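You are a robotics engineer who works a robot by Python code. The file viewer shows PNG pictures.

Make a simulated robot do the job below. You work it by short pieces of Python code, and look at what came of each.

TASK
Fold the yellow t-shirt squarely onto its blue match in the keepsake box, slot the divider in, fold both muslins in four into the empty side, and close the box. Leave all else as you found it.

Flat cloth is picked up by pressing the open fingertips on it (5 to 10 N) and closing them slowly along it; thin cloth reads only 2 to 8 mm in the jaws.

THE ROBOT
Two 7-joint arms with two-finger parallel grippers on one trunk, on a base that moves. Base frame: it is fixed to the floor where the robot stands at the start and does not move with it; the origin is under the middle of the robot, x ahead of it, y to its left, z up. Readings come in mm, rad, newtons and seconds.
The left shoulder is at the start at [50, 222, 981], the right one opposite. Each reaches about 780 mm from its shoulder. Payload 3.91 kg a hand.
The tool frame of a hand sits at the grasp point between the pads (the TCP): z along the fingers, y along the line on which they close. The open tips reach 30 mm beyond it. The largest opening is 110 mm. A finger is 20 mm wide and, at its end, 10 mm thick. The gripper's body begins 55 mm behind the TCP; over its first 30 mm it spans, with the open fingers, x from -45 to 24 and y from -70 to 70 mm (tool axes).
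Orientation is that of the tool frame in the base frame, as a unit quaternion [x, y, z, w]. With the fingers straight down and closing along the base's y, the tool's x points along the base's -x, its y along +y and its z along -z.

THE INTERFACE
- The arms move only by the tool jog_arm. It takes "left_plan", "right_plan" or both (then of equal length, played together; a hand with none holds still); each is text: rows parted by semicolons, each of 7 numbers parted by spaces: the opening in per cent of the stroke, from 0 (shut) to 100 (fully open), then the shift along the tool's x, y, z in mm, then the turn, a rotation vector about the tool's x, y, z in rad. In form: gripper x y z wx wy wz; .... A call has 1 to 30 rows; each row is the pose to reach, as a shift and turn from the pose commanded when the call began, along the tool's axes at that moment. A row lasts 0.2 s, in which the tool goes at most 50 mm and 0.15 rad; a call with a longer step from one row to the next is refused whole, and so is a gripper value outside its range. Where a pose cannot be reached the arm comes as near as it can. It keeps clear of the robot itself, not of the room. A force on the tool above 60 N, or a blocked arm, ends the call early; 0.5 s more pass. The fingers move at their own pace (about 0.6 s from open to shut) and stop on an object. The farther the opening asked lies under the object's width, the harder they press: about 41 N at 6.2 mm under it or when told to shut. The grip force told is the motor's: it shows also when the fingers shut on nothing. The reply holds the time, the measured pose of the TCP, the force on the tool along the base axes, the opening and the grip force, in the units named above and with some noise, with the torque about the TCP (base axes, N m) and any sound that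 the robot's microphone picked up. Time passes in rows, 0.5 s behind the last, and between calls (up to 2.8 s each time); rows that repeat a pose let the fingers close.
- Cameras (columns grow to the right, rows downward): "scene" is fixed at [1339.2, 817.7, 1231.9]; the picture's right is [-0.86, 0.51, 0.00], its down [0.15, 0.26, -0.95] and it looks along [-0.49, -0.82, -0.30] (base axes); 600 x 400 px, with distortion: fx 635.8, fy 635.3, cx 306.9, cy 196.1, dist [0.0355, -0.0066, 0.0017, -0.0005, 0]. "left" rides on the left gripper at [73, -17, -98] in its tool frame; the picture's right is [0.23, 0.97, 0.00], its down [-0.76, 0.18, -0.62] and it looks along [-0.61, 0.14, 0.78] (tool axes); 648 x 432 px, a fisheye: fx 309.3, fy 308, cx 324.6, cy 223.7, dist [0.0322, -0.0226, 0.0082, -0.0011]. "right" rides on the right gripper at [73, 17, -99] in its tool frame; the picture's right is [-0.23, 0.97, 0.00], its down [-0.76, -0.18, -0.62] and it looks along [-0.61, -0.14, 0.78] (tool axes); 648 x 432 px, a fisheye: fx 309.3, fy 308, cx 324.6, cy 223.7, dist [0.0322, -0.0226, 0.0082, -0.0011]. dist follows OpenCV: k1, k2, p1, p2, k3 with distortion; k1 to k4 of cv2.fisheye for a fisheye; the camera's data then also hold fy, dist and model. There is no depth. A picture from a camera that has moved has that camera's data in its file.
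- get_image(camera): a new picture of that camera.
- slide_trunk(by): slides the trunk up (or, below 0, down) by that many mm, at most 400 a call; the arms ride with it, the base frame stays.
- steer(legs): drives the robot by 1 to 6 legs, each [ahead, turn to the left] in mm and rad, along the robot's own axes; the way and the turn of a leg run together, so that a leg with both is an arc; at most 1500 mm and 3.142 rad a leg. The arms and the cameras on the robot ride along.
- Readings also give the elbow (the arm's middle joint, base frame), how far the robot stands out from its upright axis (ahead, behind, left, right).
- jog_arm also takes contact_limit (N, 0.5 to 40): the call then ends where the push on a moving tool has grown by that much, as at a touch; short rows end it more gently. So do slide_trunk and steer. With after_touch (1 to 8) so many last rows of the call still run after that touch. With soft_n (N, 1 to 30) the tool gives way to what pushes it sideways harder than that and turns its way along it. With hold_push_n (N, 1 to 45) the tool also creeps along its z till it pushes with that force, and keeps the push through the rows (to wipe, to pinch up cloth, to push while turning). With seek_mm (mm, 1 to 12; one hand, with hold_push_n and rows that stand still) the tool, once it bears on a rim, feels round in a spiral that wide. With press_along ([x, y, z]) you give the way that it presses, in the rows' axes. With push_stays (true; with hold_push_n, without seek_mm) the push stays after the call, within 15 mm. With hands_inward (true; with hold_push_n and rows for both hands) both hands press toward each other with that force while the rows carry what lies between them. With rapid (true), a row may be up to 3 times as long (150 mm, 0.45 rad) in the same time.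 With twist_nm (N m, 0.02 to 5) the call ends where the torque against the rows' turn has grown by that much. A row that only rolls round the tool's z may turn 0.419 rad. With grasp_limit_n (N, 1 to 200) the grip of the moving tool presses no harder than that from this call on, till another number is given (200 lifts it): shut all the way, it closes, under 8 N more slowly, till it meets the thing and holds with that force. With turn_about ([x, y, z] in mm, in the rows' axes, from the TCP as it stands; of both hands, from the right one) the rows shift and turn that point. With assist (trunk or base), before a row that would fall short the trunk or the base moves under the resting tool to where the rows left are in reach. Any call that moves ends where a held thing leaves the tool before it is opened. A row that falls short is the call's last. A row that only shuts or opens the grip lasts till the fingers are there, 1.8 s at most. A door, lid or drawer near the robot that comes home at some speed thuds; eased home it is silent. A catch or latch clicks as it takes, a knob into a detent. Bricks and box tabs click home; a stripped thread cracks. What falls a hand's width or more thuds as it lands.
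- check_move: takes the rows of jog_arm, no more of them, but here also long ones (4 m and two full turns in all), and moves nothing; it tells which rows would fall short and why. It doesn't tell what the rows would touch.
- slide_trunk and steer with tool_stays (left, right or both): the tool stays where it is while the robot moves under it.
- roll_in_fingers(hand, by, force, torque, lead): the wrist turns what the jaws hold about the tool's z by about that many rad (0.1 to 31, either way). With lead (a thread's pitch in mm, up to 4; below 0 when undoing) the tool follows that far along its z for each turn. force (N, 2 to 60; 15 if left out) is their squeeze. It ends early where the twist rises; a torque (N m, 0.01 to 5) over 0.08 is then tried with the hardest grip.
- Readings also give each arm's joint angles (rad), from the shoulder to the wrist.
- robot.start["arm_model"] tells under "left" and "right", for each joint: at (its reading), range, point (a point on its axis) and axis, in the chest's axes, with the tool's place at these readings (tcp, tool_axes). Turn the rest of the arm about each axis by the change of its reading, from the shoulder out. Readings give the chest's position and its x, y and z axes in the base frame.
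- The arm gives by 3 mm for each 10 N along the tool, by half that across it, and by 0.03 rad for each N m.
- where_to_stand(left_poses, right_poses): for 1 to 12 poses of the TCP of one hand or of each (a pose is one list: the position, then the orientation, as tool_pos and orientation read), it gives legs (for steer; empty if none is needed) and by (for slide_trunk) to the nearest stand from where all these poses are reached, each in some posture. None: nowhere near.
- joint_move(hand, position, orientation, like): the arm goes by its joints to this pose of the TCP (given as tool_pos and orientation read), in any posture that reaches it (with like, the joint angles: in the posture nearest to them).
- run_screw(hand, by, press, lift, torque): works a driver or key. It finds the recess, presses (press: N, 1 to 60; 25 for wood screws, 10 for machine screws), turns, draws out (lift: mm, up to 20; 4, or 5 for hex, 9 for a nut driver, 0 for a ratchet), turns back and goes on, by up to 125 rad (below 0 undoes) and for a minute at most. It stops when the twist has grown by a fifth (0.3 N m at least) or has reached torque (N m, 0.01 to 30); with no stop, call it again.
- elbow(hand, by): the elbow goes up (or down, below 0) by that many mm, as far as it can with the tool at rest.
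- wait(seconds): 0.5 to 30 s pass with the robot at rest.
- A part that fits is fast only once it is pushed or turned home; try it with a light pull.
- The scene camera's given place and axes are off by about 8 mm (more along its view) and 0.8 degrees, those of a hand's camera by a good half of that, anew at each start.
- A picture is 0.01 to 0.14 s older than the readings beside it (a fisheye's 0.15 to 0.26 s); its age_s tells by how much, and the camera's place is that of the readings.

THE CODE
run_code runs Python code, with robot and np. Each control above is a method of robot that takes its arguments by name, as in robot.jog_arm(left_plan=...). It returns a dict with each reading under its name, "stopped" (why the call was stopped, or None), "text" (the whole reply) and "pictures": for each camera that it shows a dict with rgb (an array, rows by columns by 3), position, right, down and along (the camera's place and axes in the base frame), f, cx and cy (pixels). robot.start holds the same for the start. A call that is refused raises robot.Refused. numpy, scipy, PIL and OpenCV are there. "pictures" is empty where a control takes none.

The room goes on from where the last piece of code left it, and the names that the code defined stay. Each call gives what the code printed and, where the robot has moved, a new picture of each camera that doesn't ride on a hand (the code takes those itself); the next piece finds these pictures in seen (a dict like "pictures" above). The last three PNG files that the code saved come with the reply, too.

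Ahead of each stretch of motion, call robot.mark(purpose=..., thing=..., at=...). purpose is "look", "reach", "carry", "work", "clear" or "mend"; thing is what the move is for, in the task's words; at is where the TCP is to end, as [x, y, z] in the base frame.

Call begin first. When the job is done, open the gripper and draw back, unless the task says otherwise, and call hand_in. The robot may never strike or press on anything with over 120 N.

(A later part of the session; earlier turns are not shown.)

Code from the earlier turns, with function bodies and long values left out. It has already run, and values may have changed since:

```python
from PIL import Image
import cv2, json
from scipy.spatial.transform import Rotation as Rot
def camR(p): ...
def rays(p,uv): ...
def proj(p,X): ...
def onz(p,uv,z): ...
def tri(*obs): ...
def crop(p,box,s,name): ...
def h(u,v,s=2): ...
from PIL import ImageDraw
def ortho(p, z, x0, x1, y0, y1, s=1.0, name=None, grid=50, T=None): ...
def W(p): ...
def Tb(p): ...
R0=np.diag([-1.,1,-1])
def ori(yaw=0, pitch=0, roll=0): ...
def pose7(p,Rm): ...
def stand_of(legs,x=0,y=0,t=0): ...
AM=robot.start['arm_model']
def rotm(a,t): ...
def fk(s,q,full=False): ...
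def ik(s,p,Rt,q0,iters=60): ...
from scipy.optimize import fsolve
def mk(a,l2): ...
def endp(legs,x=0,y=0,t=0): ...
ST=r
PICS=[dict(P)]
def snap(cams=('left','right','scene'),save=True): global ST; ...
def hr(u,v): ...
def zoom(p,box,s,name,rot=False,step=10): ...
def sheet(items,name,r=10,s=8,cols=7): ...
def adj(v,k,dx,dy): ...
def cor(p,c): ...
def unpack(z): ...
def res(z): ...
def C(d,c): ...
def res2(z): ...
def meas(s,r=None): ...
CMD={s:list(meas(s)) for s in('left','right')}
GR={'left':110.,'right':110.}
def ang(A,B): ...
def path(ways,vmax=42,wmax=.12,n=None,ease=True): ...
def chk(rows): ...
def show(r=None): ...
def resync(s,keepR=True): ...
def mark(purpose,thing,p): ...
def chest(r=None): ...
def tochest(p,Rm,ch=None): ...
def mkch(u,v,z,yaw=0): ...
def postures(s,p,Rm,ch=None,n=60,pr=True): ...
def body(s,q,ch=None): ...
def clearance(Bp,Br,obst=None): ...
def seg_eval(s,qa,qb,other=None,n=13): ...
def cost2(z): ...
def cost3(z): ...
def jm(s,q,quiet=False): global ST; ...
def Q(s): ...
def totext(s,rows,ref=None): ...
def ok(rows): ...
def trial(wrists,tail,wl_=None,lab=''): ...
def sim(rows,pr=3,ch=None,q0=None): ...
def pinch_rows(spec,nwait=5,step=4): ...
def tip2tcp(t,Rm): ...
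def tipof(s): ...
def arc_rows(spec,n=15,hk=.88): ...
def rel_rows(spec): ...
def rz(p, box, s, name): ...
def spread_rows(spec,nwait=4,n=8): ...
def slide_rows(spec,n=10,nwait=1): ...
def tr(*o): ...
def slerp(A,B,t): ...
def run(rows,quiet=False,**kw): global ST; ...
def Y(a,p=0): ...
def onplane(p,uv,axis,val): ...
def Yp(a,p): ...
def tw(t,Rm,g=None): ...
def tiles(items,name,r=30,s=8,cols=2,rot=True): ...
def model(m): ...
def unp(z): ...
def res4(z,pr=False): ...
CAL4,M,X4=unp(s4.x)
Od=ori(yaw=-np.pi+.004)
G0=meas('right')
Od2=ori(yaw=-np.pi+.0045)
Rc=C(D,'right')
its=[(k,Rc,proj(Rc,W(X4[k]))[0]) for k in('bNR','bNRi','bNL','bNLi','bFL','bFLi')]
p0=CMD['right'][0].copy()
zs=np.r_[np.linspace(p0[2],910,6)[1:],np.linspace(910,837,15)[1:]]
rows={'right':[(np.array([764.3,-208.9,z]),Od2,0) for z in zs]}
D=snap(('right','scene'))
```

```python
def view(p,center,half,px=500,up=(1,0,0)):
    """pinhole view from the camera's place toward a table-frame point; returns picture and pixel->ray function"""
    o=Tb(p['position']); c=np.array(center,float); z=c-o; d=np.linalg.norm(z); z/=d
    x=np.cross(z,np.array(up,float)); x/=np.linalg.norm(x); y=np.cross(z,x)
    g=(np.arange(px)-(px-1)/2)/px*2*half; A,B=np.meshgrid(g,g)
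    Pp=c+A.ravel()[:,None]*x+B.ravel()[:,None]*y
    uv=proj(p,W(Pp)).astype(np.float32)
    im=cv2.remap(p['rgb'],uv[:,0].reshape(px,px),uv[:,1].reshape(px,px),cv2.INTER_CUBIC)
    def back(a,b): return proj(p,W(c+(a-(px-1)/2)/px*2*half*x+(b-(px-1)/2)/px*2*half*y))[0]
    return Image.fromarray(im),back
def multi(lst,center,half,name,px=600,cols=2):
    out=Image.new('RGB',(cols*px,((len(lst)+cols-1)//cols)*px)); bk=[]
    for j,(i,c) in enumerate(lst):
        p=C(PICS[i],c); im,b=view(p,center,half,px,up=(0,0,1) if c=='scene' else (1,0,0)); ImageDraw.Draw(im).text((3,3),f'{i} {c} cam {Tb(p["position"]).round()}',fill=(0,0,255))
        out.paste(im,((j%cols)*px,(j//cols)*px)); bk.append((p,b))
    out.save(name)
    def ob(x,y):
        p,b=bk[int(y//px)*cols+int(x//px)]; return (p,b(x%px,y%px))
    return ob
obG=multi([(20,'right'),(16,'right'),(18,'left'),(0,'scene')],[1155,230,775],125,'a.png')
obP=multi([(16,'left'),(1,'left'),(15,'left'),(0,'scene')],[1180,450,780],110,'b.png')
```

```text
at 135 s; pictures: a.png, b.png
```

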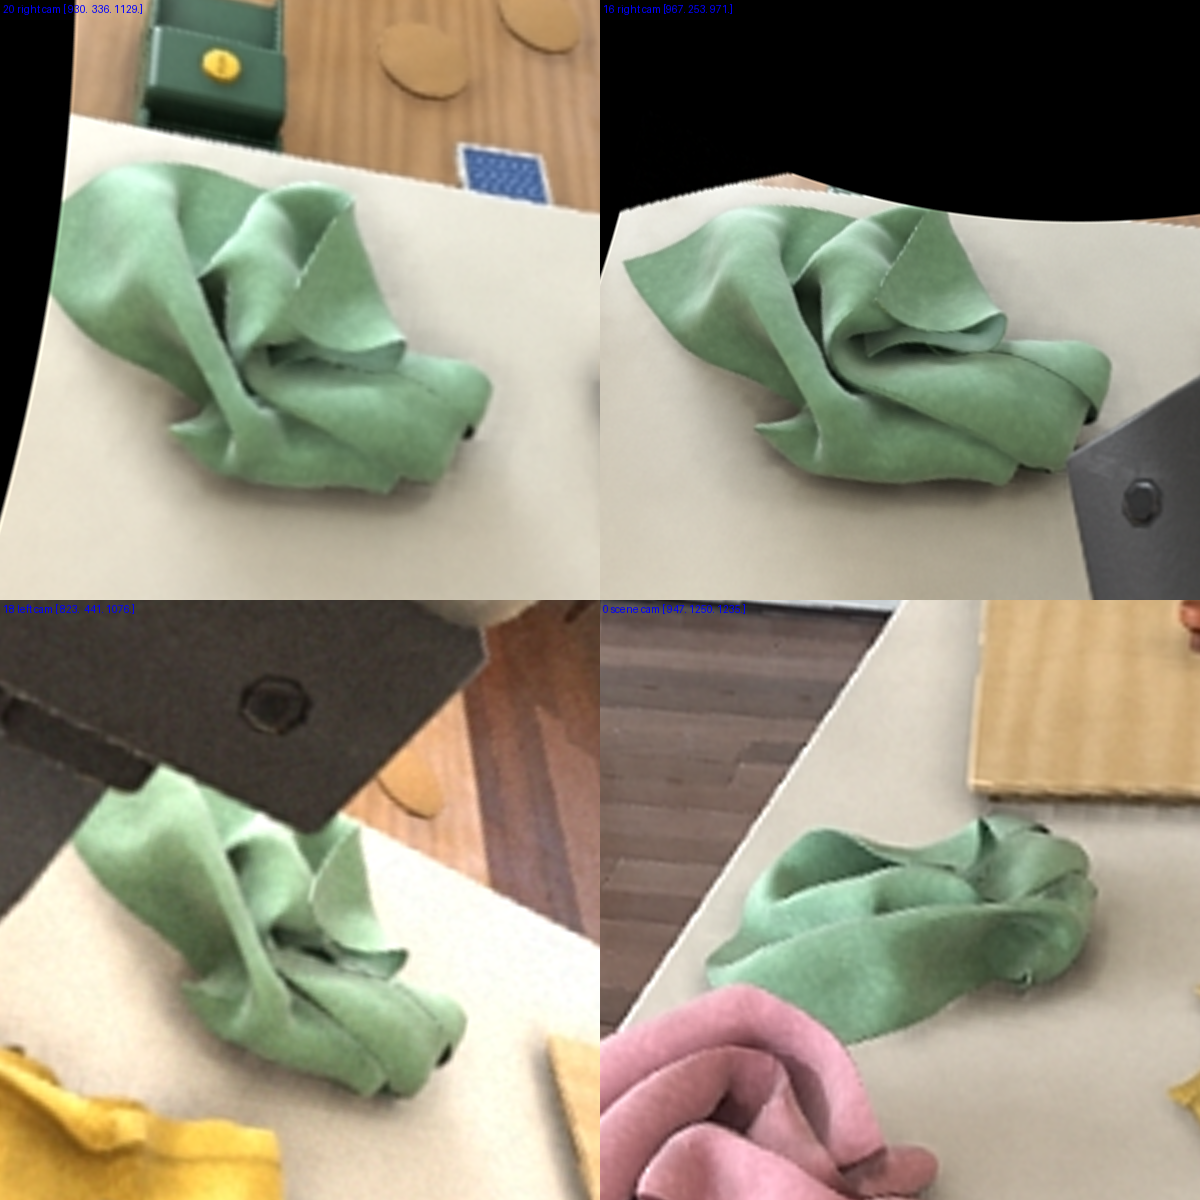

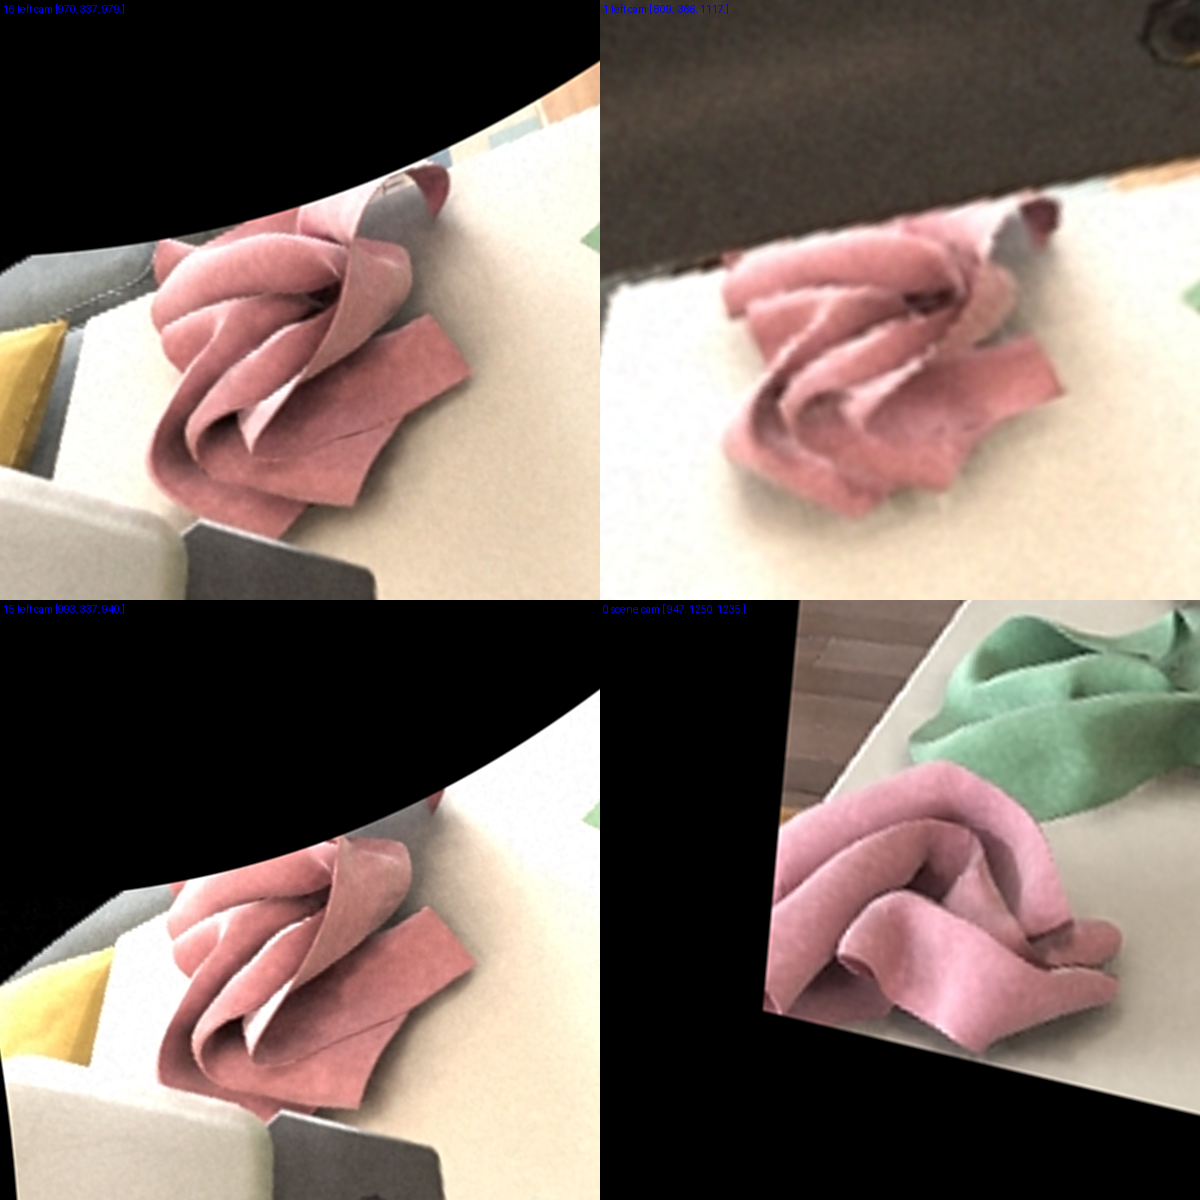

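```python
print('green A',tr(obG(625,262),(C(PICS[16],'left'),hr(1193,585)),(C(PICS[1],'left'),hr(775,354))))
print('green B',tr(obG(283,312),obG(877,300),obG(310,895)))
print('green tip',tr(obG(171,428),obG(756,428),obG(183,987)))
print('pink c1',tr(obP(470,375),obP(1063,394),obP(475,966)),'c1b',tr(obP(430,314),obP(1037,339),obP(427,907)))
print('pink c2',tr(obP(354,506),obP(947,488),obP(360,1108)))
S_=C(PICS[24],'scene'); 
def rob(X): c,A=chest(); return (A.T@(X-c)+[0,0,c[2]]).round()
R22,R24,R23=[C(PICS[i],'right') for i in(22,24,23)]; L13=C(PICS[13],'left'); R13=C(PICS[13],'right')
print('R hip axis outer',rob(tr((R24,hr(80,541)),(R23,hr(45,483)),(R22,hr(-5,480)))[0]),tr((R24,hr(80,541)),(R23,hr(45,483)))[1])
x=tr((R24,hr(232,540)),(R23,hr(215,485)),(R22,hr(145,487)));print('R pad top outer',rob(x[0]),x[1])
x=tr((R24,hr(345,577)),(R23,hr(350,524)),(R22,hr(277,532)));print('R pad low outer',rob(x[0]),x[1])
x=tr((R24,hr(335,718)),(R23,hr(345,716)),(R22,hr(265,717)));print('R wheel',rob(x[0]),x[1])
x=tr((L13,hr(222,688)),(R24,hr(236,487)),(R22,hr(165,418)));print('R pad top inner',rob(x[0]),x[1])
zoom(PICS[24]['scene'],(420,180,600,400),5,'a.png')
for uv in[(497,277),(536,343),(500,293),(445,345)]: print(uv,[rob(onplane(S_,[uv],1,241+y)[0]) for y in(-180,-100,100,180)])
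```

```text
green A (array([1175.8,  349.5,  762.2]), [0.5, 2.1, 2.4])
green B (array([1133.7,  241.8,  797.4]), [1.5, 1.4, 1.1])
green tip (array([1091.2,  279.2,  770.8]), [0.8, 0.6, 1.3])
pink c1 (array([1135.6,  396.2,  763.2]), [0.6, 0.1, 0.6]) c1b (array([1152. ,  402. ,  777.6]), [1.3, 1.5, 0.4])
pink c2 (array([1097.7,  436.8,  768.9]), [0.4, 0.1, 0.4])
R hip axis outer [-162. -141.  614.] [1.7, 1.7]
R pad top outer [ -36. -110.  540.] [3.7, 2.1, 3.2]
R pad low outer [  84. -153.  520.] [1.7, 1.2, 3.0]
R wheel [ 212. -388.  859.] [12.9, 10.0, 5.2]
R pad top inner [  1. -87. 593.] [1.7, 2.8, 1.4]
(497, 277) [array([ -70., -179.,  685.]), array([-29., -99., 722.]), array([ 74., 100., 815.]), array([115., 179., 852.])]
(536, 343) [array([-179., -178.,  520.]), array([-131.,  -98.,  568.]), array([ -9., 100., 689.]), array([ 39., 180., 737.])]
(500, 293) [array([ -81., -179.,  647.]), array([-39., -99., 687.]), array([ 65., 100., 786.]), array([107., 179., 825.])]
(445, 345) [array([  34., -180.,  529.]), array([  68., -100.,  576.]), array([153.,  99., 695.]), array([187., 178., 743.])]
at 135 s; pictures: a.png
```

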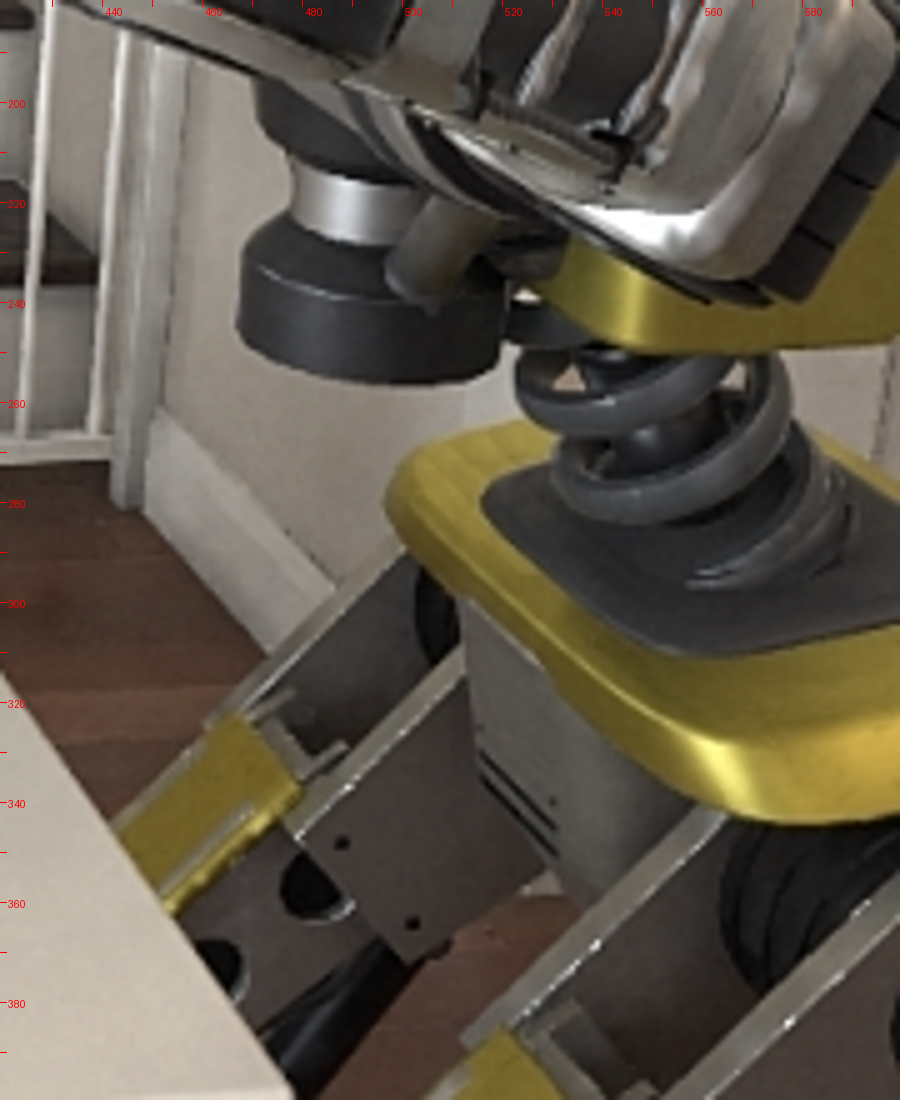

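```python
RG={s:np.array(AM[s]['range']) for s in AM}
def srs(s,p,Rm,ch,psis=np.linspace(-.5,1.2,18)):
    """all natural-branch postures over the elbow's swivel (0 = elbow level, + = up); closed form"""
    pc,Rc=tochest(p,Rm,ch); sg=1 if s=='left' else -1
    sh=np.array([50,sg*222.2,0]); w=pc-190*Rc[:,2]; d=w-sh; Ld=np.linalg.norm(d)
    a=np.hypot(297.6,20); b=np.hypot(288,20); out=[]
    if Ld>=a+b-1e-3 or Ld<50: return out
    n=d/Ld; e1=np.cross([0,0,1.],n)*sg; e1/=np.linalg.norm(e1); e2=np.cross(n,e1)*sg
    ca=(a*a+Ld*Ld-b*b)/(2*a*Ld); q4=np.pi-np.arccos((a*a+b*b-Ld*Ld)/(2*a*b))+np.arctan(20/297.6)+np.arctan(20/288)
    for ps in psis:
        e=np.cos(ps)*e1+np.sin(ps)*e2; al=np.arccos(ca); el=sh+a*(n*np.cos(al)+e*np.sin(al))
        al2=al+np.arctan(20/297.6); ua=n*np.cos(al2)+e*np.sin(al2); fx=n*np.sin(al2)-e*np.cos(al2)
        q2=np.arcsin(sg*ua[1]); q1=np.arctan2(ua[0],-ua[2])
        if q1<-1.2: q1+=2*np.pi
        R12=rotm([0,-1,0],q1)@rotm([sg,0,0],q2); f=R12.T@fx; q3=np.arctan2(sg*f[1],f[0])
        R4=R12@rotm([0,0,sg],q3)@rotm([0,-1,0],q4); Mw=R4.T@Rc@R0.T
        z=Mw@[0,0,1.]; q6=np.arccos(np.clip(z[2],-1,1)); q5=sg*np.arctan2(-z[1],-z[0])
        M7=(rotm([0,0,sg],q5)@rotm([0,-1,0],q6)).T@Mw; q7=sg*np.arctan2(M7[1,0],M7[0,0])
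        q=np.array([q1,q2,q3,q4,q5,q6,q7]); out.append((q,ch[1]@el+ch[0],np.minimum(q-RG[s][:,0],RG[s][:,1]-q)))
    return out
o=srs('right',*meas('right'),chest(),psis=np.linspace(-.2,.2,5)); print(Q('right')); [print(a[0],a[1]) for a in o]
o=srs('left',*meas('left'),chest(),psis=np.linspace(0,.4,5)); print(Q('left')); [print(a[0],a[1]) for a in o]
def marg(s,t,Rm,ch,zmin=925):
    o=[a for a in srs(s,tip2tcp(t,Rm),Rm,ch) if a[1][2]>zmin or a[1][0]<560]
    return max([a[2].min() for a in o],default=-1)
def IN(s,ln,pair=0,pitch=0):
    # cameras inward, leaning apart; pair = turn of the hands' line from the v axis
    sg=1 if s=='left' else -1
    return Rot.from_euler('z',pair).as_matrix()@Rot.from_euler('y',-pitch).as_matrix()@ori(yaw=sg*np.pi/2,roll=-sg*ln)
PH={'pick':[('left',[1172,332,763],ori(pitch=.72)),('left',[1125,410,763],ori(pitch=.6))],
    'lay':[(s,[u,v,z],IN(s,.3,0,pt)) for s,v in(('left',440),('right',180)) for u,z,pt in((715,770,0),(990,770,0),(760,1060,.3))],
    'mid':[('right',[860,310,768],IN('right',.47,np.pi/2)),('left',[750,310,768],IN('left',.47,np.pi/2))],
    'mid2':[('left',[860,310,768],IN('left',.47,-np.pi/2)),('right',[750,310,768],IN('right',.47,-np.pi/2))],
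    'box':[(s,[u,v,z],IN(s,.45,0,pt)) for s,v in(('left',-248),('right',-358)) for u,z,pt in((700,800,0),(850,900,.2),(800,1010,.2))],
    'lid':[('right',[1063,-132,775],ori(pitch=.3)),('right',[764,-197,870],ori(pitch=.3))]}
hs=np.arange(-1.1,.9,.1)
for u0 in(420,470):
  for v0 in(0,60,120,180):
    line=f'{u0} {v0}: '
    for k,l in PH.items():
        m=np.array([min(marg(s,t,Rm,mkch(u0,v0,981,hh)) for s,t,Rm in l) for hh in hs]); g=hs[m>.08]
        line+=f'{k} '+(f'[{g.min():.1f},{g.max():.1f}] {m.max():.2f}; ' if len(g) else f'no {m.max():.2f}; ')
    print(line)
```

```text
[ 1.95  1.58 -1.77  1.88 -1.52  1.74  0.31]
[ 0.07  1.5   0.17  1.88 -1.57  1.81  0.31] [ 492.21 -277.73  962.97]
[ 4.31  1.56  2.14  1.88 -1.52  1.73  0.31] [ 487.73 -278.52  984.99]
[ 3.4   1.48  2.99  1.88 -1.46  1.65  0.3 ] [ 484.59 -277.52 1007.23]
[ 3.31  1.41  3.02  1.88 -1.4   1.57  0.29] [ 482.82 -274.74 1029.47]
[ 3.26  1.33  3.01  1.88 -1.34  1.49  0.27] [ 482.45 -270.2  1051.49]
[ 2.06  0.65 -1.73  1.37 -1.21  1.79 -2.42]
[ 1.96  0.66 -1.56  1.37 -1.31  1.87 -2.4 ] [ 691.14  632.24 1073.69]
[ 2.04  0.66 -1.69  1.37 -1.23  1.81 -2.42] [ 684.65  631.42 1089.4 ]
[ 2.11  0.64 -1.81  1.37 -1.16  1.75 -2.44] [ 678.22  628.92 1104.95]
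[ 2.19  0.63 -1.94  1.37 -1.09  1.69 -2.47] [ 671.9   624.75 1120.18]
[ 2.26  0.6  -2.05  1.37 -1.02  1.63 -2.5 ] [ 665.77  618.95 1134.96]
420 0: pick [-0.6,-0.6] 0.10; lay no -1.00; mid [0.7,0.8] 0.48; mid2 no -0.04; box [-0.7,0.0] 0.47; lid [-0.2,0.0] 0.24; 
420 60: pick [-0.7,0.0] 0.33; lay [0.1,0.1] 0.17; mid [0.5,0.8] 0.54; mid2 [0.3,0.3] 0.10; box [-0.6,-0.2] 0.35; lid [-0.2,0.0] 0.22; 
420 120: pick [-0.6,0.1] 0.52; lay [0.0,0.2] 0.27; mid [0.3,0.8] 0.54; mid2 [0.1,0.4] 0.24; box [-0.5,-0.4] 0.15; lid [-0.2,0.1] 0.25; 
420 180: pick [-0.7,0.1] 0.69; lay [-0.1,0.2] 0.19; mid [0.2,0.8] 0.48; mid2 [-0.1,0.3] 0.34; box no -1.00; lid [-0.1,0.2] 0.21; 
470 0: pick [-0.5,0.0] 0.21; lay [0.2,0.2] 0.13; mid [0.6,0.8] 0.42; mid2 no 0.06; box [-0.9,0.0] 0.46; lid [-0.4,-0.2] 0.18; 
470 60: pick [-0.5,0.2] 0.44; lay [0.2,0.3] 0.25; mid [0.5,0.8] 0.35; mid2 [0.4,0.5] 0.18; box [-0.8,-0.2] 0.38; lid [-0.4,-0.2] 0.25; 
470 120: pick [-0.5,0.3] 0.64; lay [0.1,0.2] 0.16; mid [0.5,0.8] 0.33; mid2 [0.2,0.5] 0.26; box [-0.6,-0.4] 0.25; lid [-0.4,-0.1] 0.23; 
470 180: pick [-0.6,0.3] 0.74; lay no 0.04; mid [0.5,0.8] 0.35; mid2 [0.0,0.5] 0.31; box no -0.25; lid [-0.3,0.1] 0.24;
at 135 s; pictures: none, as the robot has not moved
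```

```python
p0=CMD['right'][0].copy(); CMD['right'][1]=Od2
r1={'right':[(p0,Od2,20),(p0+[0,0,4],Od2,24),(p0+[0,0,25],Od2,24)]}
sv={s:list(CMD[s]) for s in CMD}; CMD['right']=list(r1['right'][-1][:2]); GR['right']=24
r2=path({'right':[([766,-205,915],ori(yaw=-3.0),30),([775,-150,985],ori(yaw=-2.3,roll=.15),45),([785,-110,1020],ori(yaw=-1.57,roll=.35),50)]},wmax=.14)
CMD.update(sv); GR['right']=0
rows={'right':r1['right']+r2['right']}; sim(rows,pr=30)
if ok(rows):
    mark('clear','divider',rows['right'][-1][0]); run(rows); D=snap(('right','scene'))
```

```text
right 0 [ 764. -209.  842.] [ 1.95  1.58 -1.77  1.88 -1.52  1.74  0.31] elbow [ 488. -278.  983.] 0 0.0
right 15 [ 785. -110. 1020.] [ 2.31  1.27 -1.73  1.63 -0.96  1.93 -1.  ] elbow [ 552. -259. 1049.] 0 0.0
check 16 rows: every row is in reach
left  pos [905.2 460.1 972.7] err [ 0.2  0.1 -0.2] aerr 0.004 F [-0.2  0.6  0.1] grip 61.1 0.0N elbow [ 683.  631. 1095.] q [2.061, 0.653, -1.731, 1.375, -1.213, 1.785, -2.421]
right pos [ 785.4 -110.3 1019.6] err [ 0.4 -0.3 -0.4] aerr 0.004 F [0.2 0.2 0.2] grip 48.5 0.1N elbow [ 559. -259. 1040.] q [2.155, 1.274, -1.55, 1.628, -0.995, 1.963, -0.974]
stopped: None | chest [416. 241. 981.] | time_s: 139.4 / right joints allow a turn about the tool's z of: [4.014, -1.92]
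pics 29
at 139 s; pictures: scene, right.png
```

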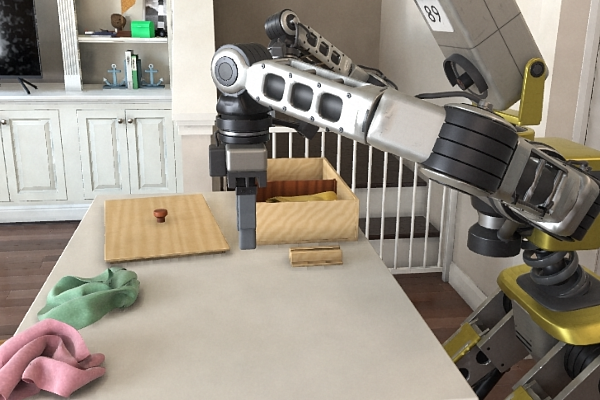

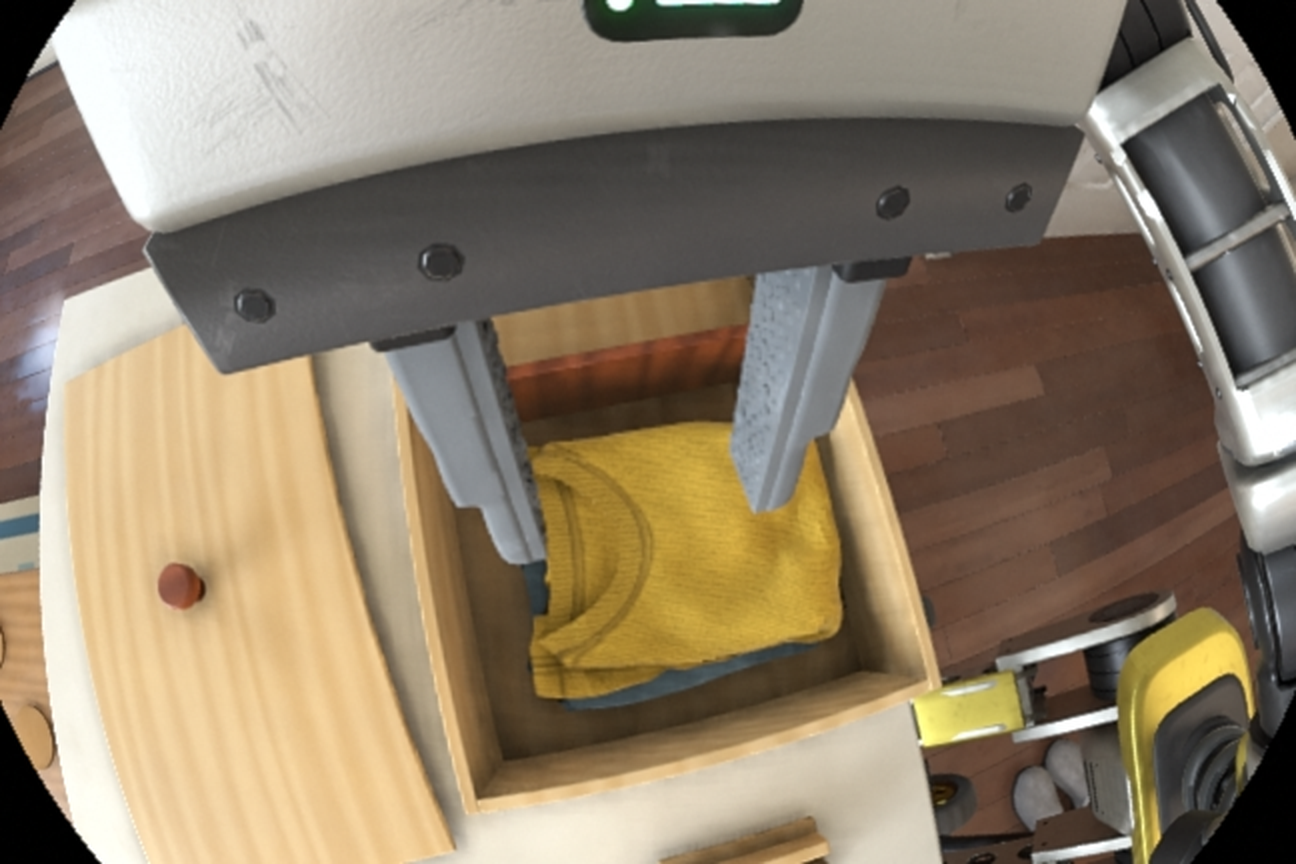

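```python
def base():
    c,A=chest(); return np.array([c[0],c[1],np.arctan2(A[1,0],A[0,0])])
def drive(legs,**kw):
    global ST
    loc={s:tochest(*CMD[s]) for s in CMD}
    ST=robot.steer(legs=[[float(a),float(b)] for a,b in legs],**kw); c,A=chest()
    for s in CMD:
        CMD[s]=[A@loc[s][0]+c,A@loc[s][1]]
    show(); print('base',base())
    for s in CMD:
        p,Rm=meas(s); CMD[s][0]=p
        if ang(Rm,CMD[s][1])>.012: CMD[s][1]=Rm
b=base(); tgt=np.array([440,108,.13])
mk=lambda a,l:[[22,a],[l,0],[22,tgt[2]-b[2]-a]]
z=fsolve(lambda z:endp(mk(*z),*b)[:2]-tgt[:2],[-1.5,100]); legs=mk(*z); print(legs)
mark('reach','green muslin',[940,390,973]); drive(legs); D=snap()
```

```text
[[22, np.float64(-1.618974300751874)], [np.float64(105.67240386528437), 0], [22, np.float64(1.738766348862162)]]
left  pos [905.  381.9 972.8] err [ 0.6 -0.  -0.2] aerr 0.005 F [-0.2 -0.1  0.5] grip 61.1 0.0N elbow [ 665.  526. 1095.] q [2.059, 0.651, -1.73, 1.374, -1.215, 1.785, -2.421]
right pos [ 850.9 -197.9 1019.9] err [ 0.8  0.  -0.2] aerr 0.006 F [ 0.4  0.8 -0.1] grip 48.5 0.0N elbow [ 644. -371. 1040.] q [2.152, 1.272, -1.545, 1.627, -0.997, 1.967, -0.974]
stopped: None | chest [444. 108. 981.] | time_s: 148.6
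base [443.64 108.48   0.12]
pics 30
at 149 s; pictures: scene, left.png, right.png
```

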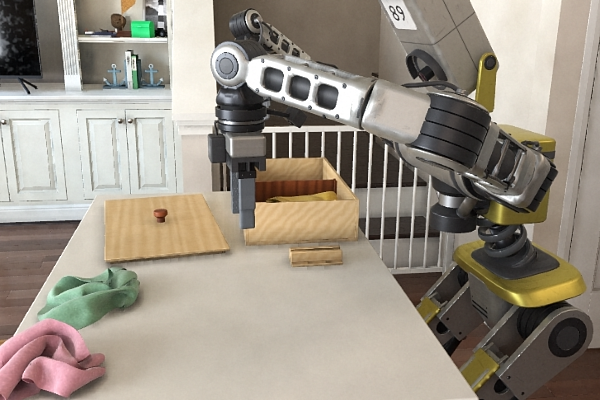

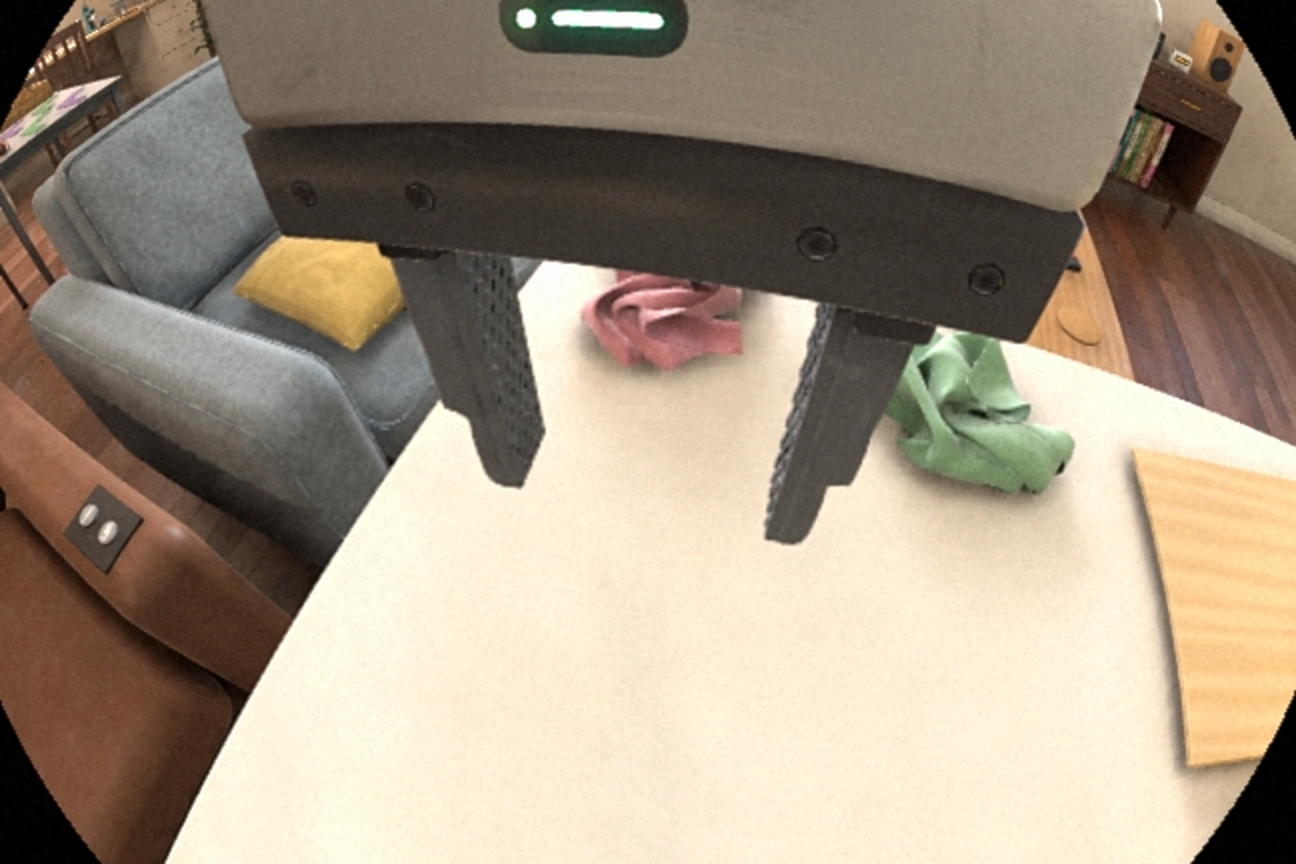

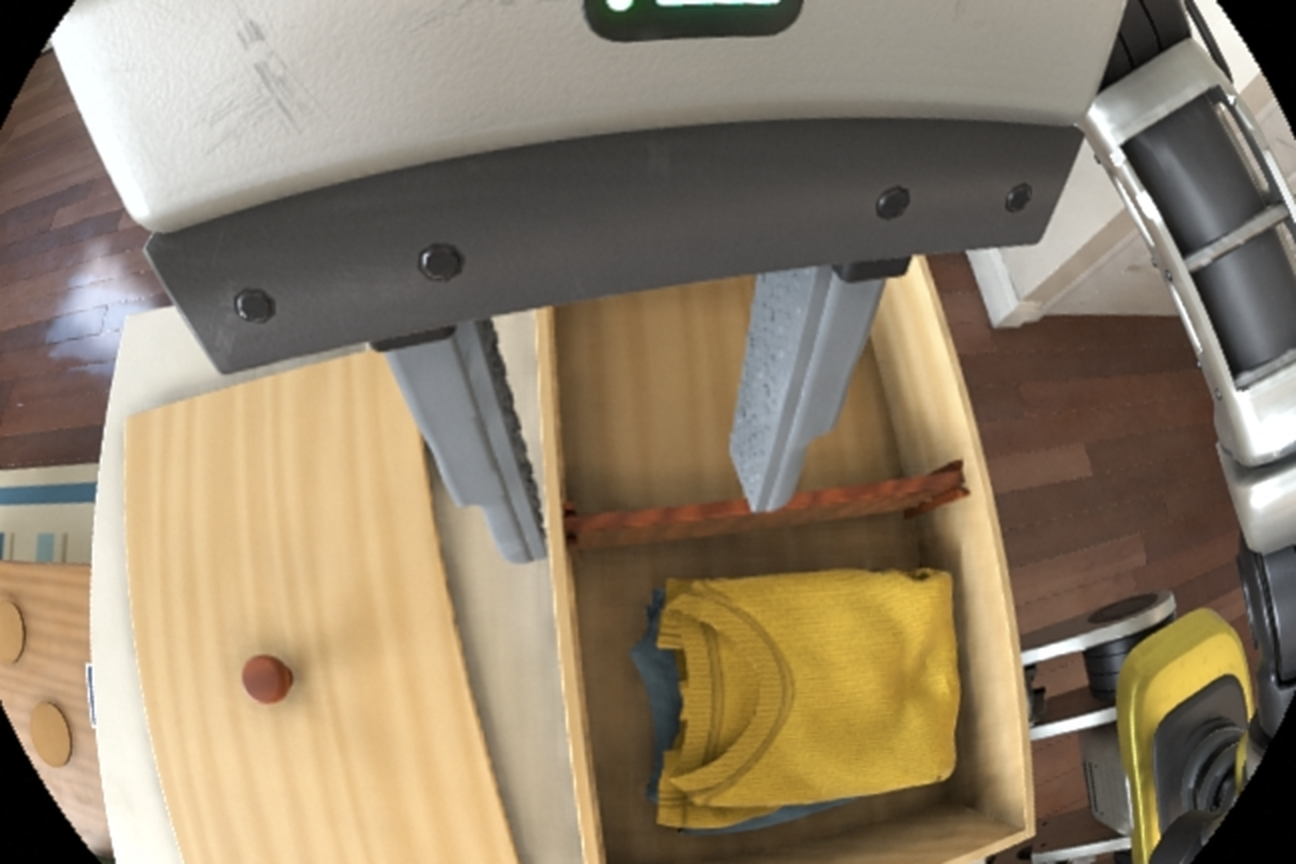

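```python
Opk=ori(pitch=.7)
RD=IN('right',1.35)
rows=path({'left':[tw([1060,355,900],ori(pitch=.4),36),tw([1150,332,815],Opk,36)],
           'right':[tw([860,-60,1035],IN('right',.85),50),tw([880,110,1050],RD,50)]},wmax=.14)
sim(rows,pr=30)
if ok(rows):
    mark('reach','green muslin',rows['left'][-1][0]); run(rows); D=snap(('left','right','scene'))
    ortho(C(D,'left'),763,1080,1260,200,420,4.5,'c.png',25,W)
```

```text
left 0 [927. 378. 969.] [ 2.04  0.61 -1.73  1.32 -1.26  1.73 -2.46] elbow [ 673.  517. 1094.] 0 0.0
left 8 [1131.  332.  838.] [ 1.68  0.31 -1.82  0.92 -1.74  0.86 -2.52] elbow [ 743.  442. 1009.] 0 0.0
right 0 [ 852. -185. 1026.] [ 2.15  1.27 -1.54  1.63 -0.95  1.92 -0.94] elbow [ 644. -371. 1041.] 0 0.0
right 8 [ 880.   81. 1057.] [ 1.8   1.03 -1.47  1.88 -0.46  0.73 -0.89] elbow [ 715. -329. 1022.] 0 0.0
check 9 rows: every row is in reach
left  pos [1130.5  332.3  837.3] err [-0.1  0.3 -0.6] aerr 0.003 F [ 1.9  1.8 -0.4] grip 35.0 0.1N elbow [ 743.  443. 1008.] q [1.679, 0.311, -1.812, 0.918, -1.744, 0.862, -2.524]
right pos [ 880.7   80.7 1056.4] err [ 0.7  0.  -0.2] aerr 0.009 F [-0.9 -1.1 -0.8] grip 48.5 0.0N elbow [ 716. -328. 1020.] q [1.784, 1.028, -1.438, 1.874, -0.482, 0.744, -0.866]
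stopped: None | chest [444. 109. 981.] | time_s: 151.0 / left joints allow a turn about the tool's z of: [0.349, -5.585] / right joints allow a turn about the tool's z of: [4.712, -2.443]
pics 31
at 151 s; pictures: scene, left.png, right.png, c.png
```

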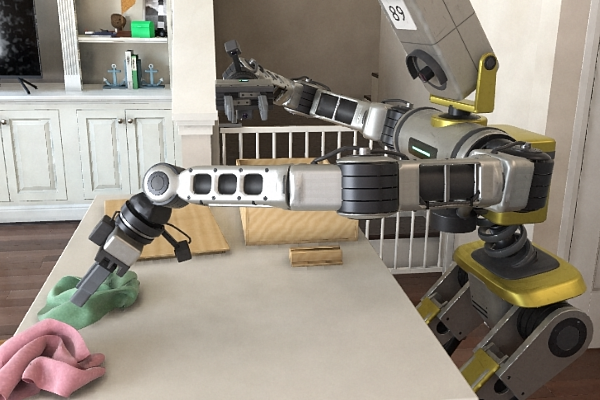

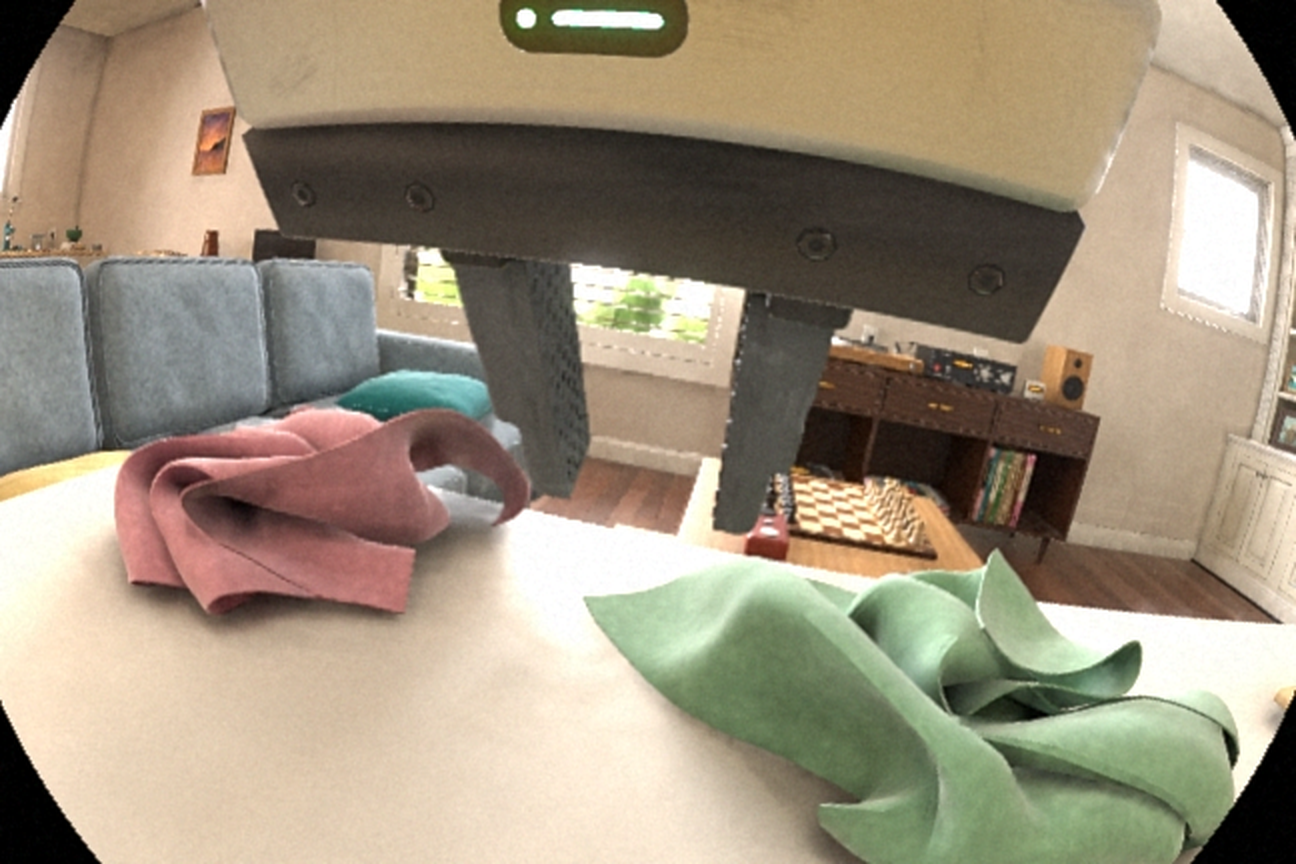

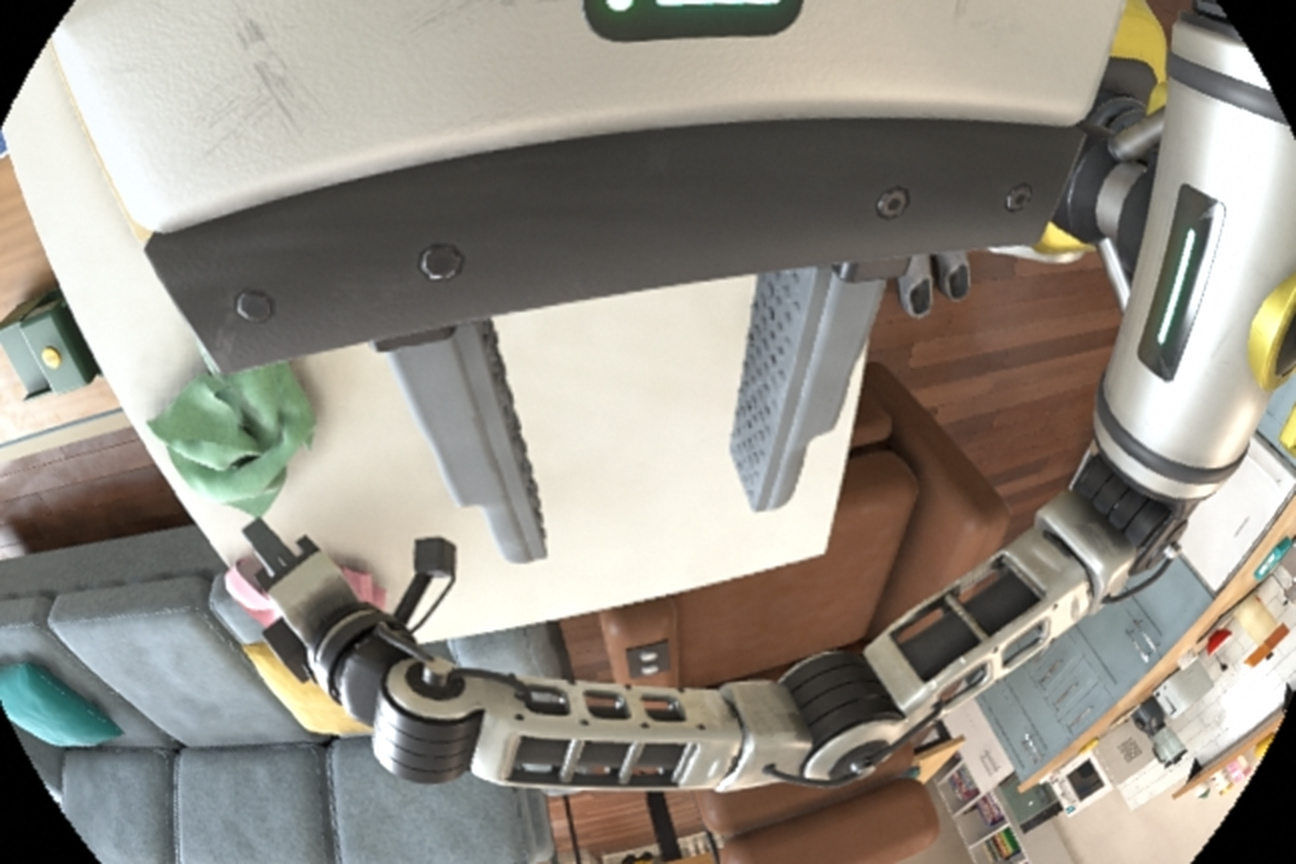

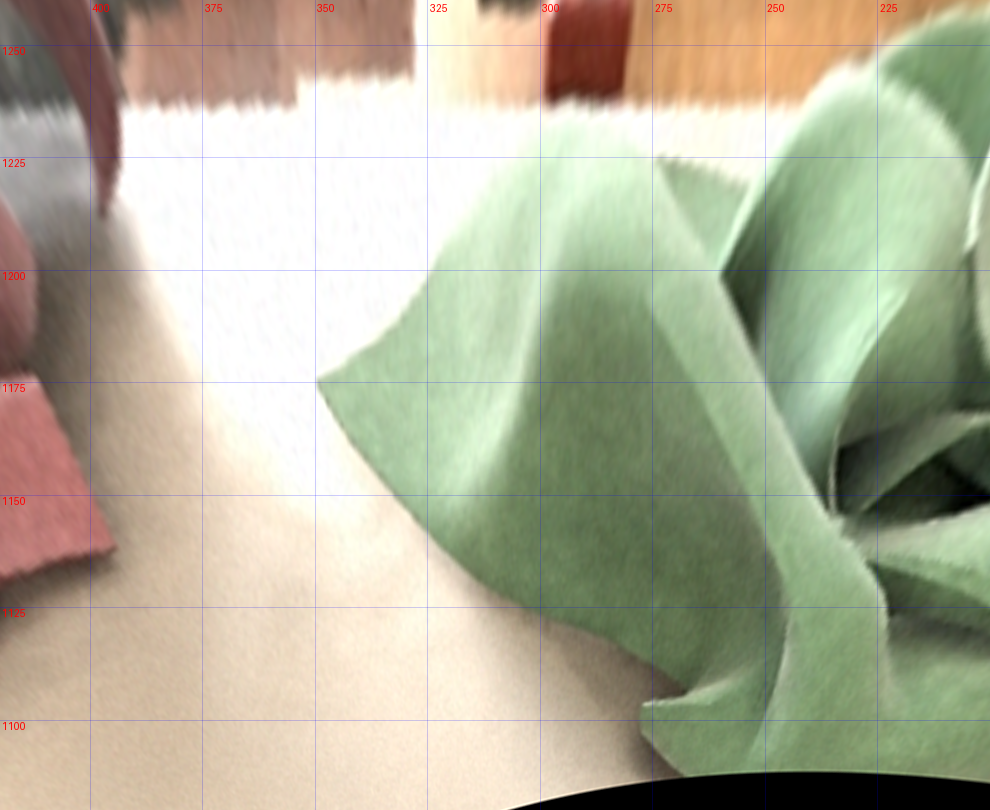

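```python
def contact2tip(c,Rm):
    x=Rm[:,0]; return np.array(c,float)-9.5*x*(-np.sign(x[2]) if abs(x[2])>.05 else 0)
def down_axis(Rm): return [float(x) for x in -Rm[2]]
cA=np.array([1173,326,765.])
rows=path({'left':[tw(contact2tip(cA+[-2,0,22],Opk),Opk,34),tw(contact2tip(cA,Opk),Opk,34)]},vmax=25)
if ok(rows):
    mark('reach','green muslin',rows['left'][-1][0]); run(rows,quiet=True)
    run(pinch_rows({'left':None},nwait=5,step=3.5),hold_push_n=7,press_along=down_axis(Opk)); D=snap(('left','scene'))
```

```text
check 4 rows: every row is in reach
left  pos [1161.1  326.4  790.3] err [ 0.2  0.4 -3.8] aerr 0.009 F [1.7 3.1 6.8] grip 2.0 6.8N elbow [759. 390. 968.] q [1.541, 0.126, -1.768, 0.548, -1.677, 0.773, -2.724]
right pos [ 879.9   80.5 1056.4] err [-0.1 -0.2 -0.2] aerr 0.006 F [ 0.  -0.6 -1.2] grip 48.5 0.0N elbow [ 716. -328. 1020.] q [1.784, 1.028, -1.44, 1.876, -0.483, 0.745, -0.866]
stopped: None | chest [443. 108. 981.] | time_s: 159.9 / left joints allow a turn about the tool's z of: [0.175, -5.76]
pics 32
at 160 s; pictures: scene, left.png
```

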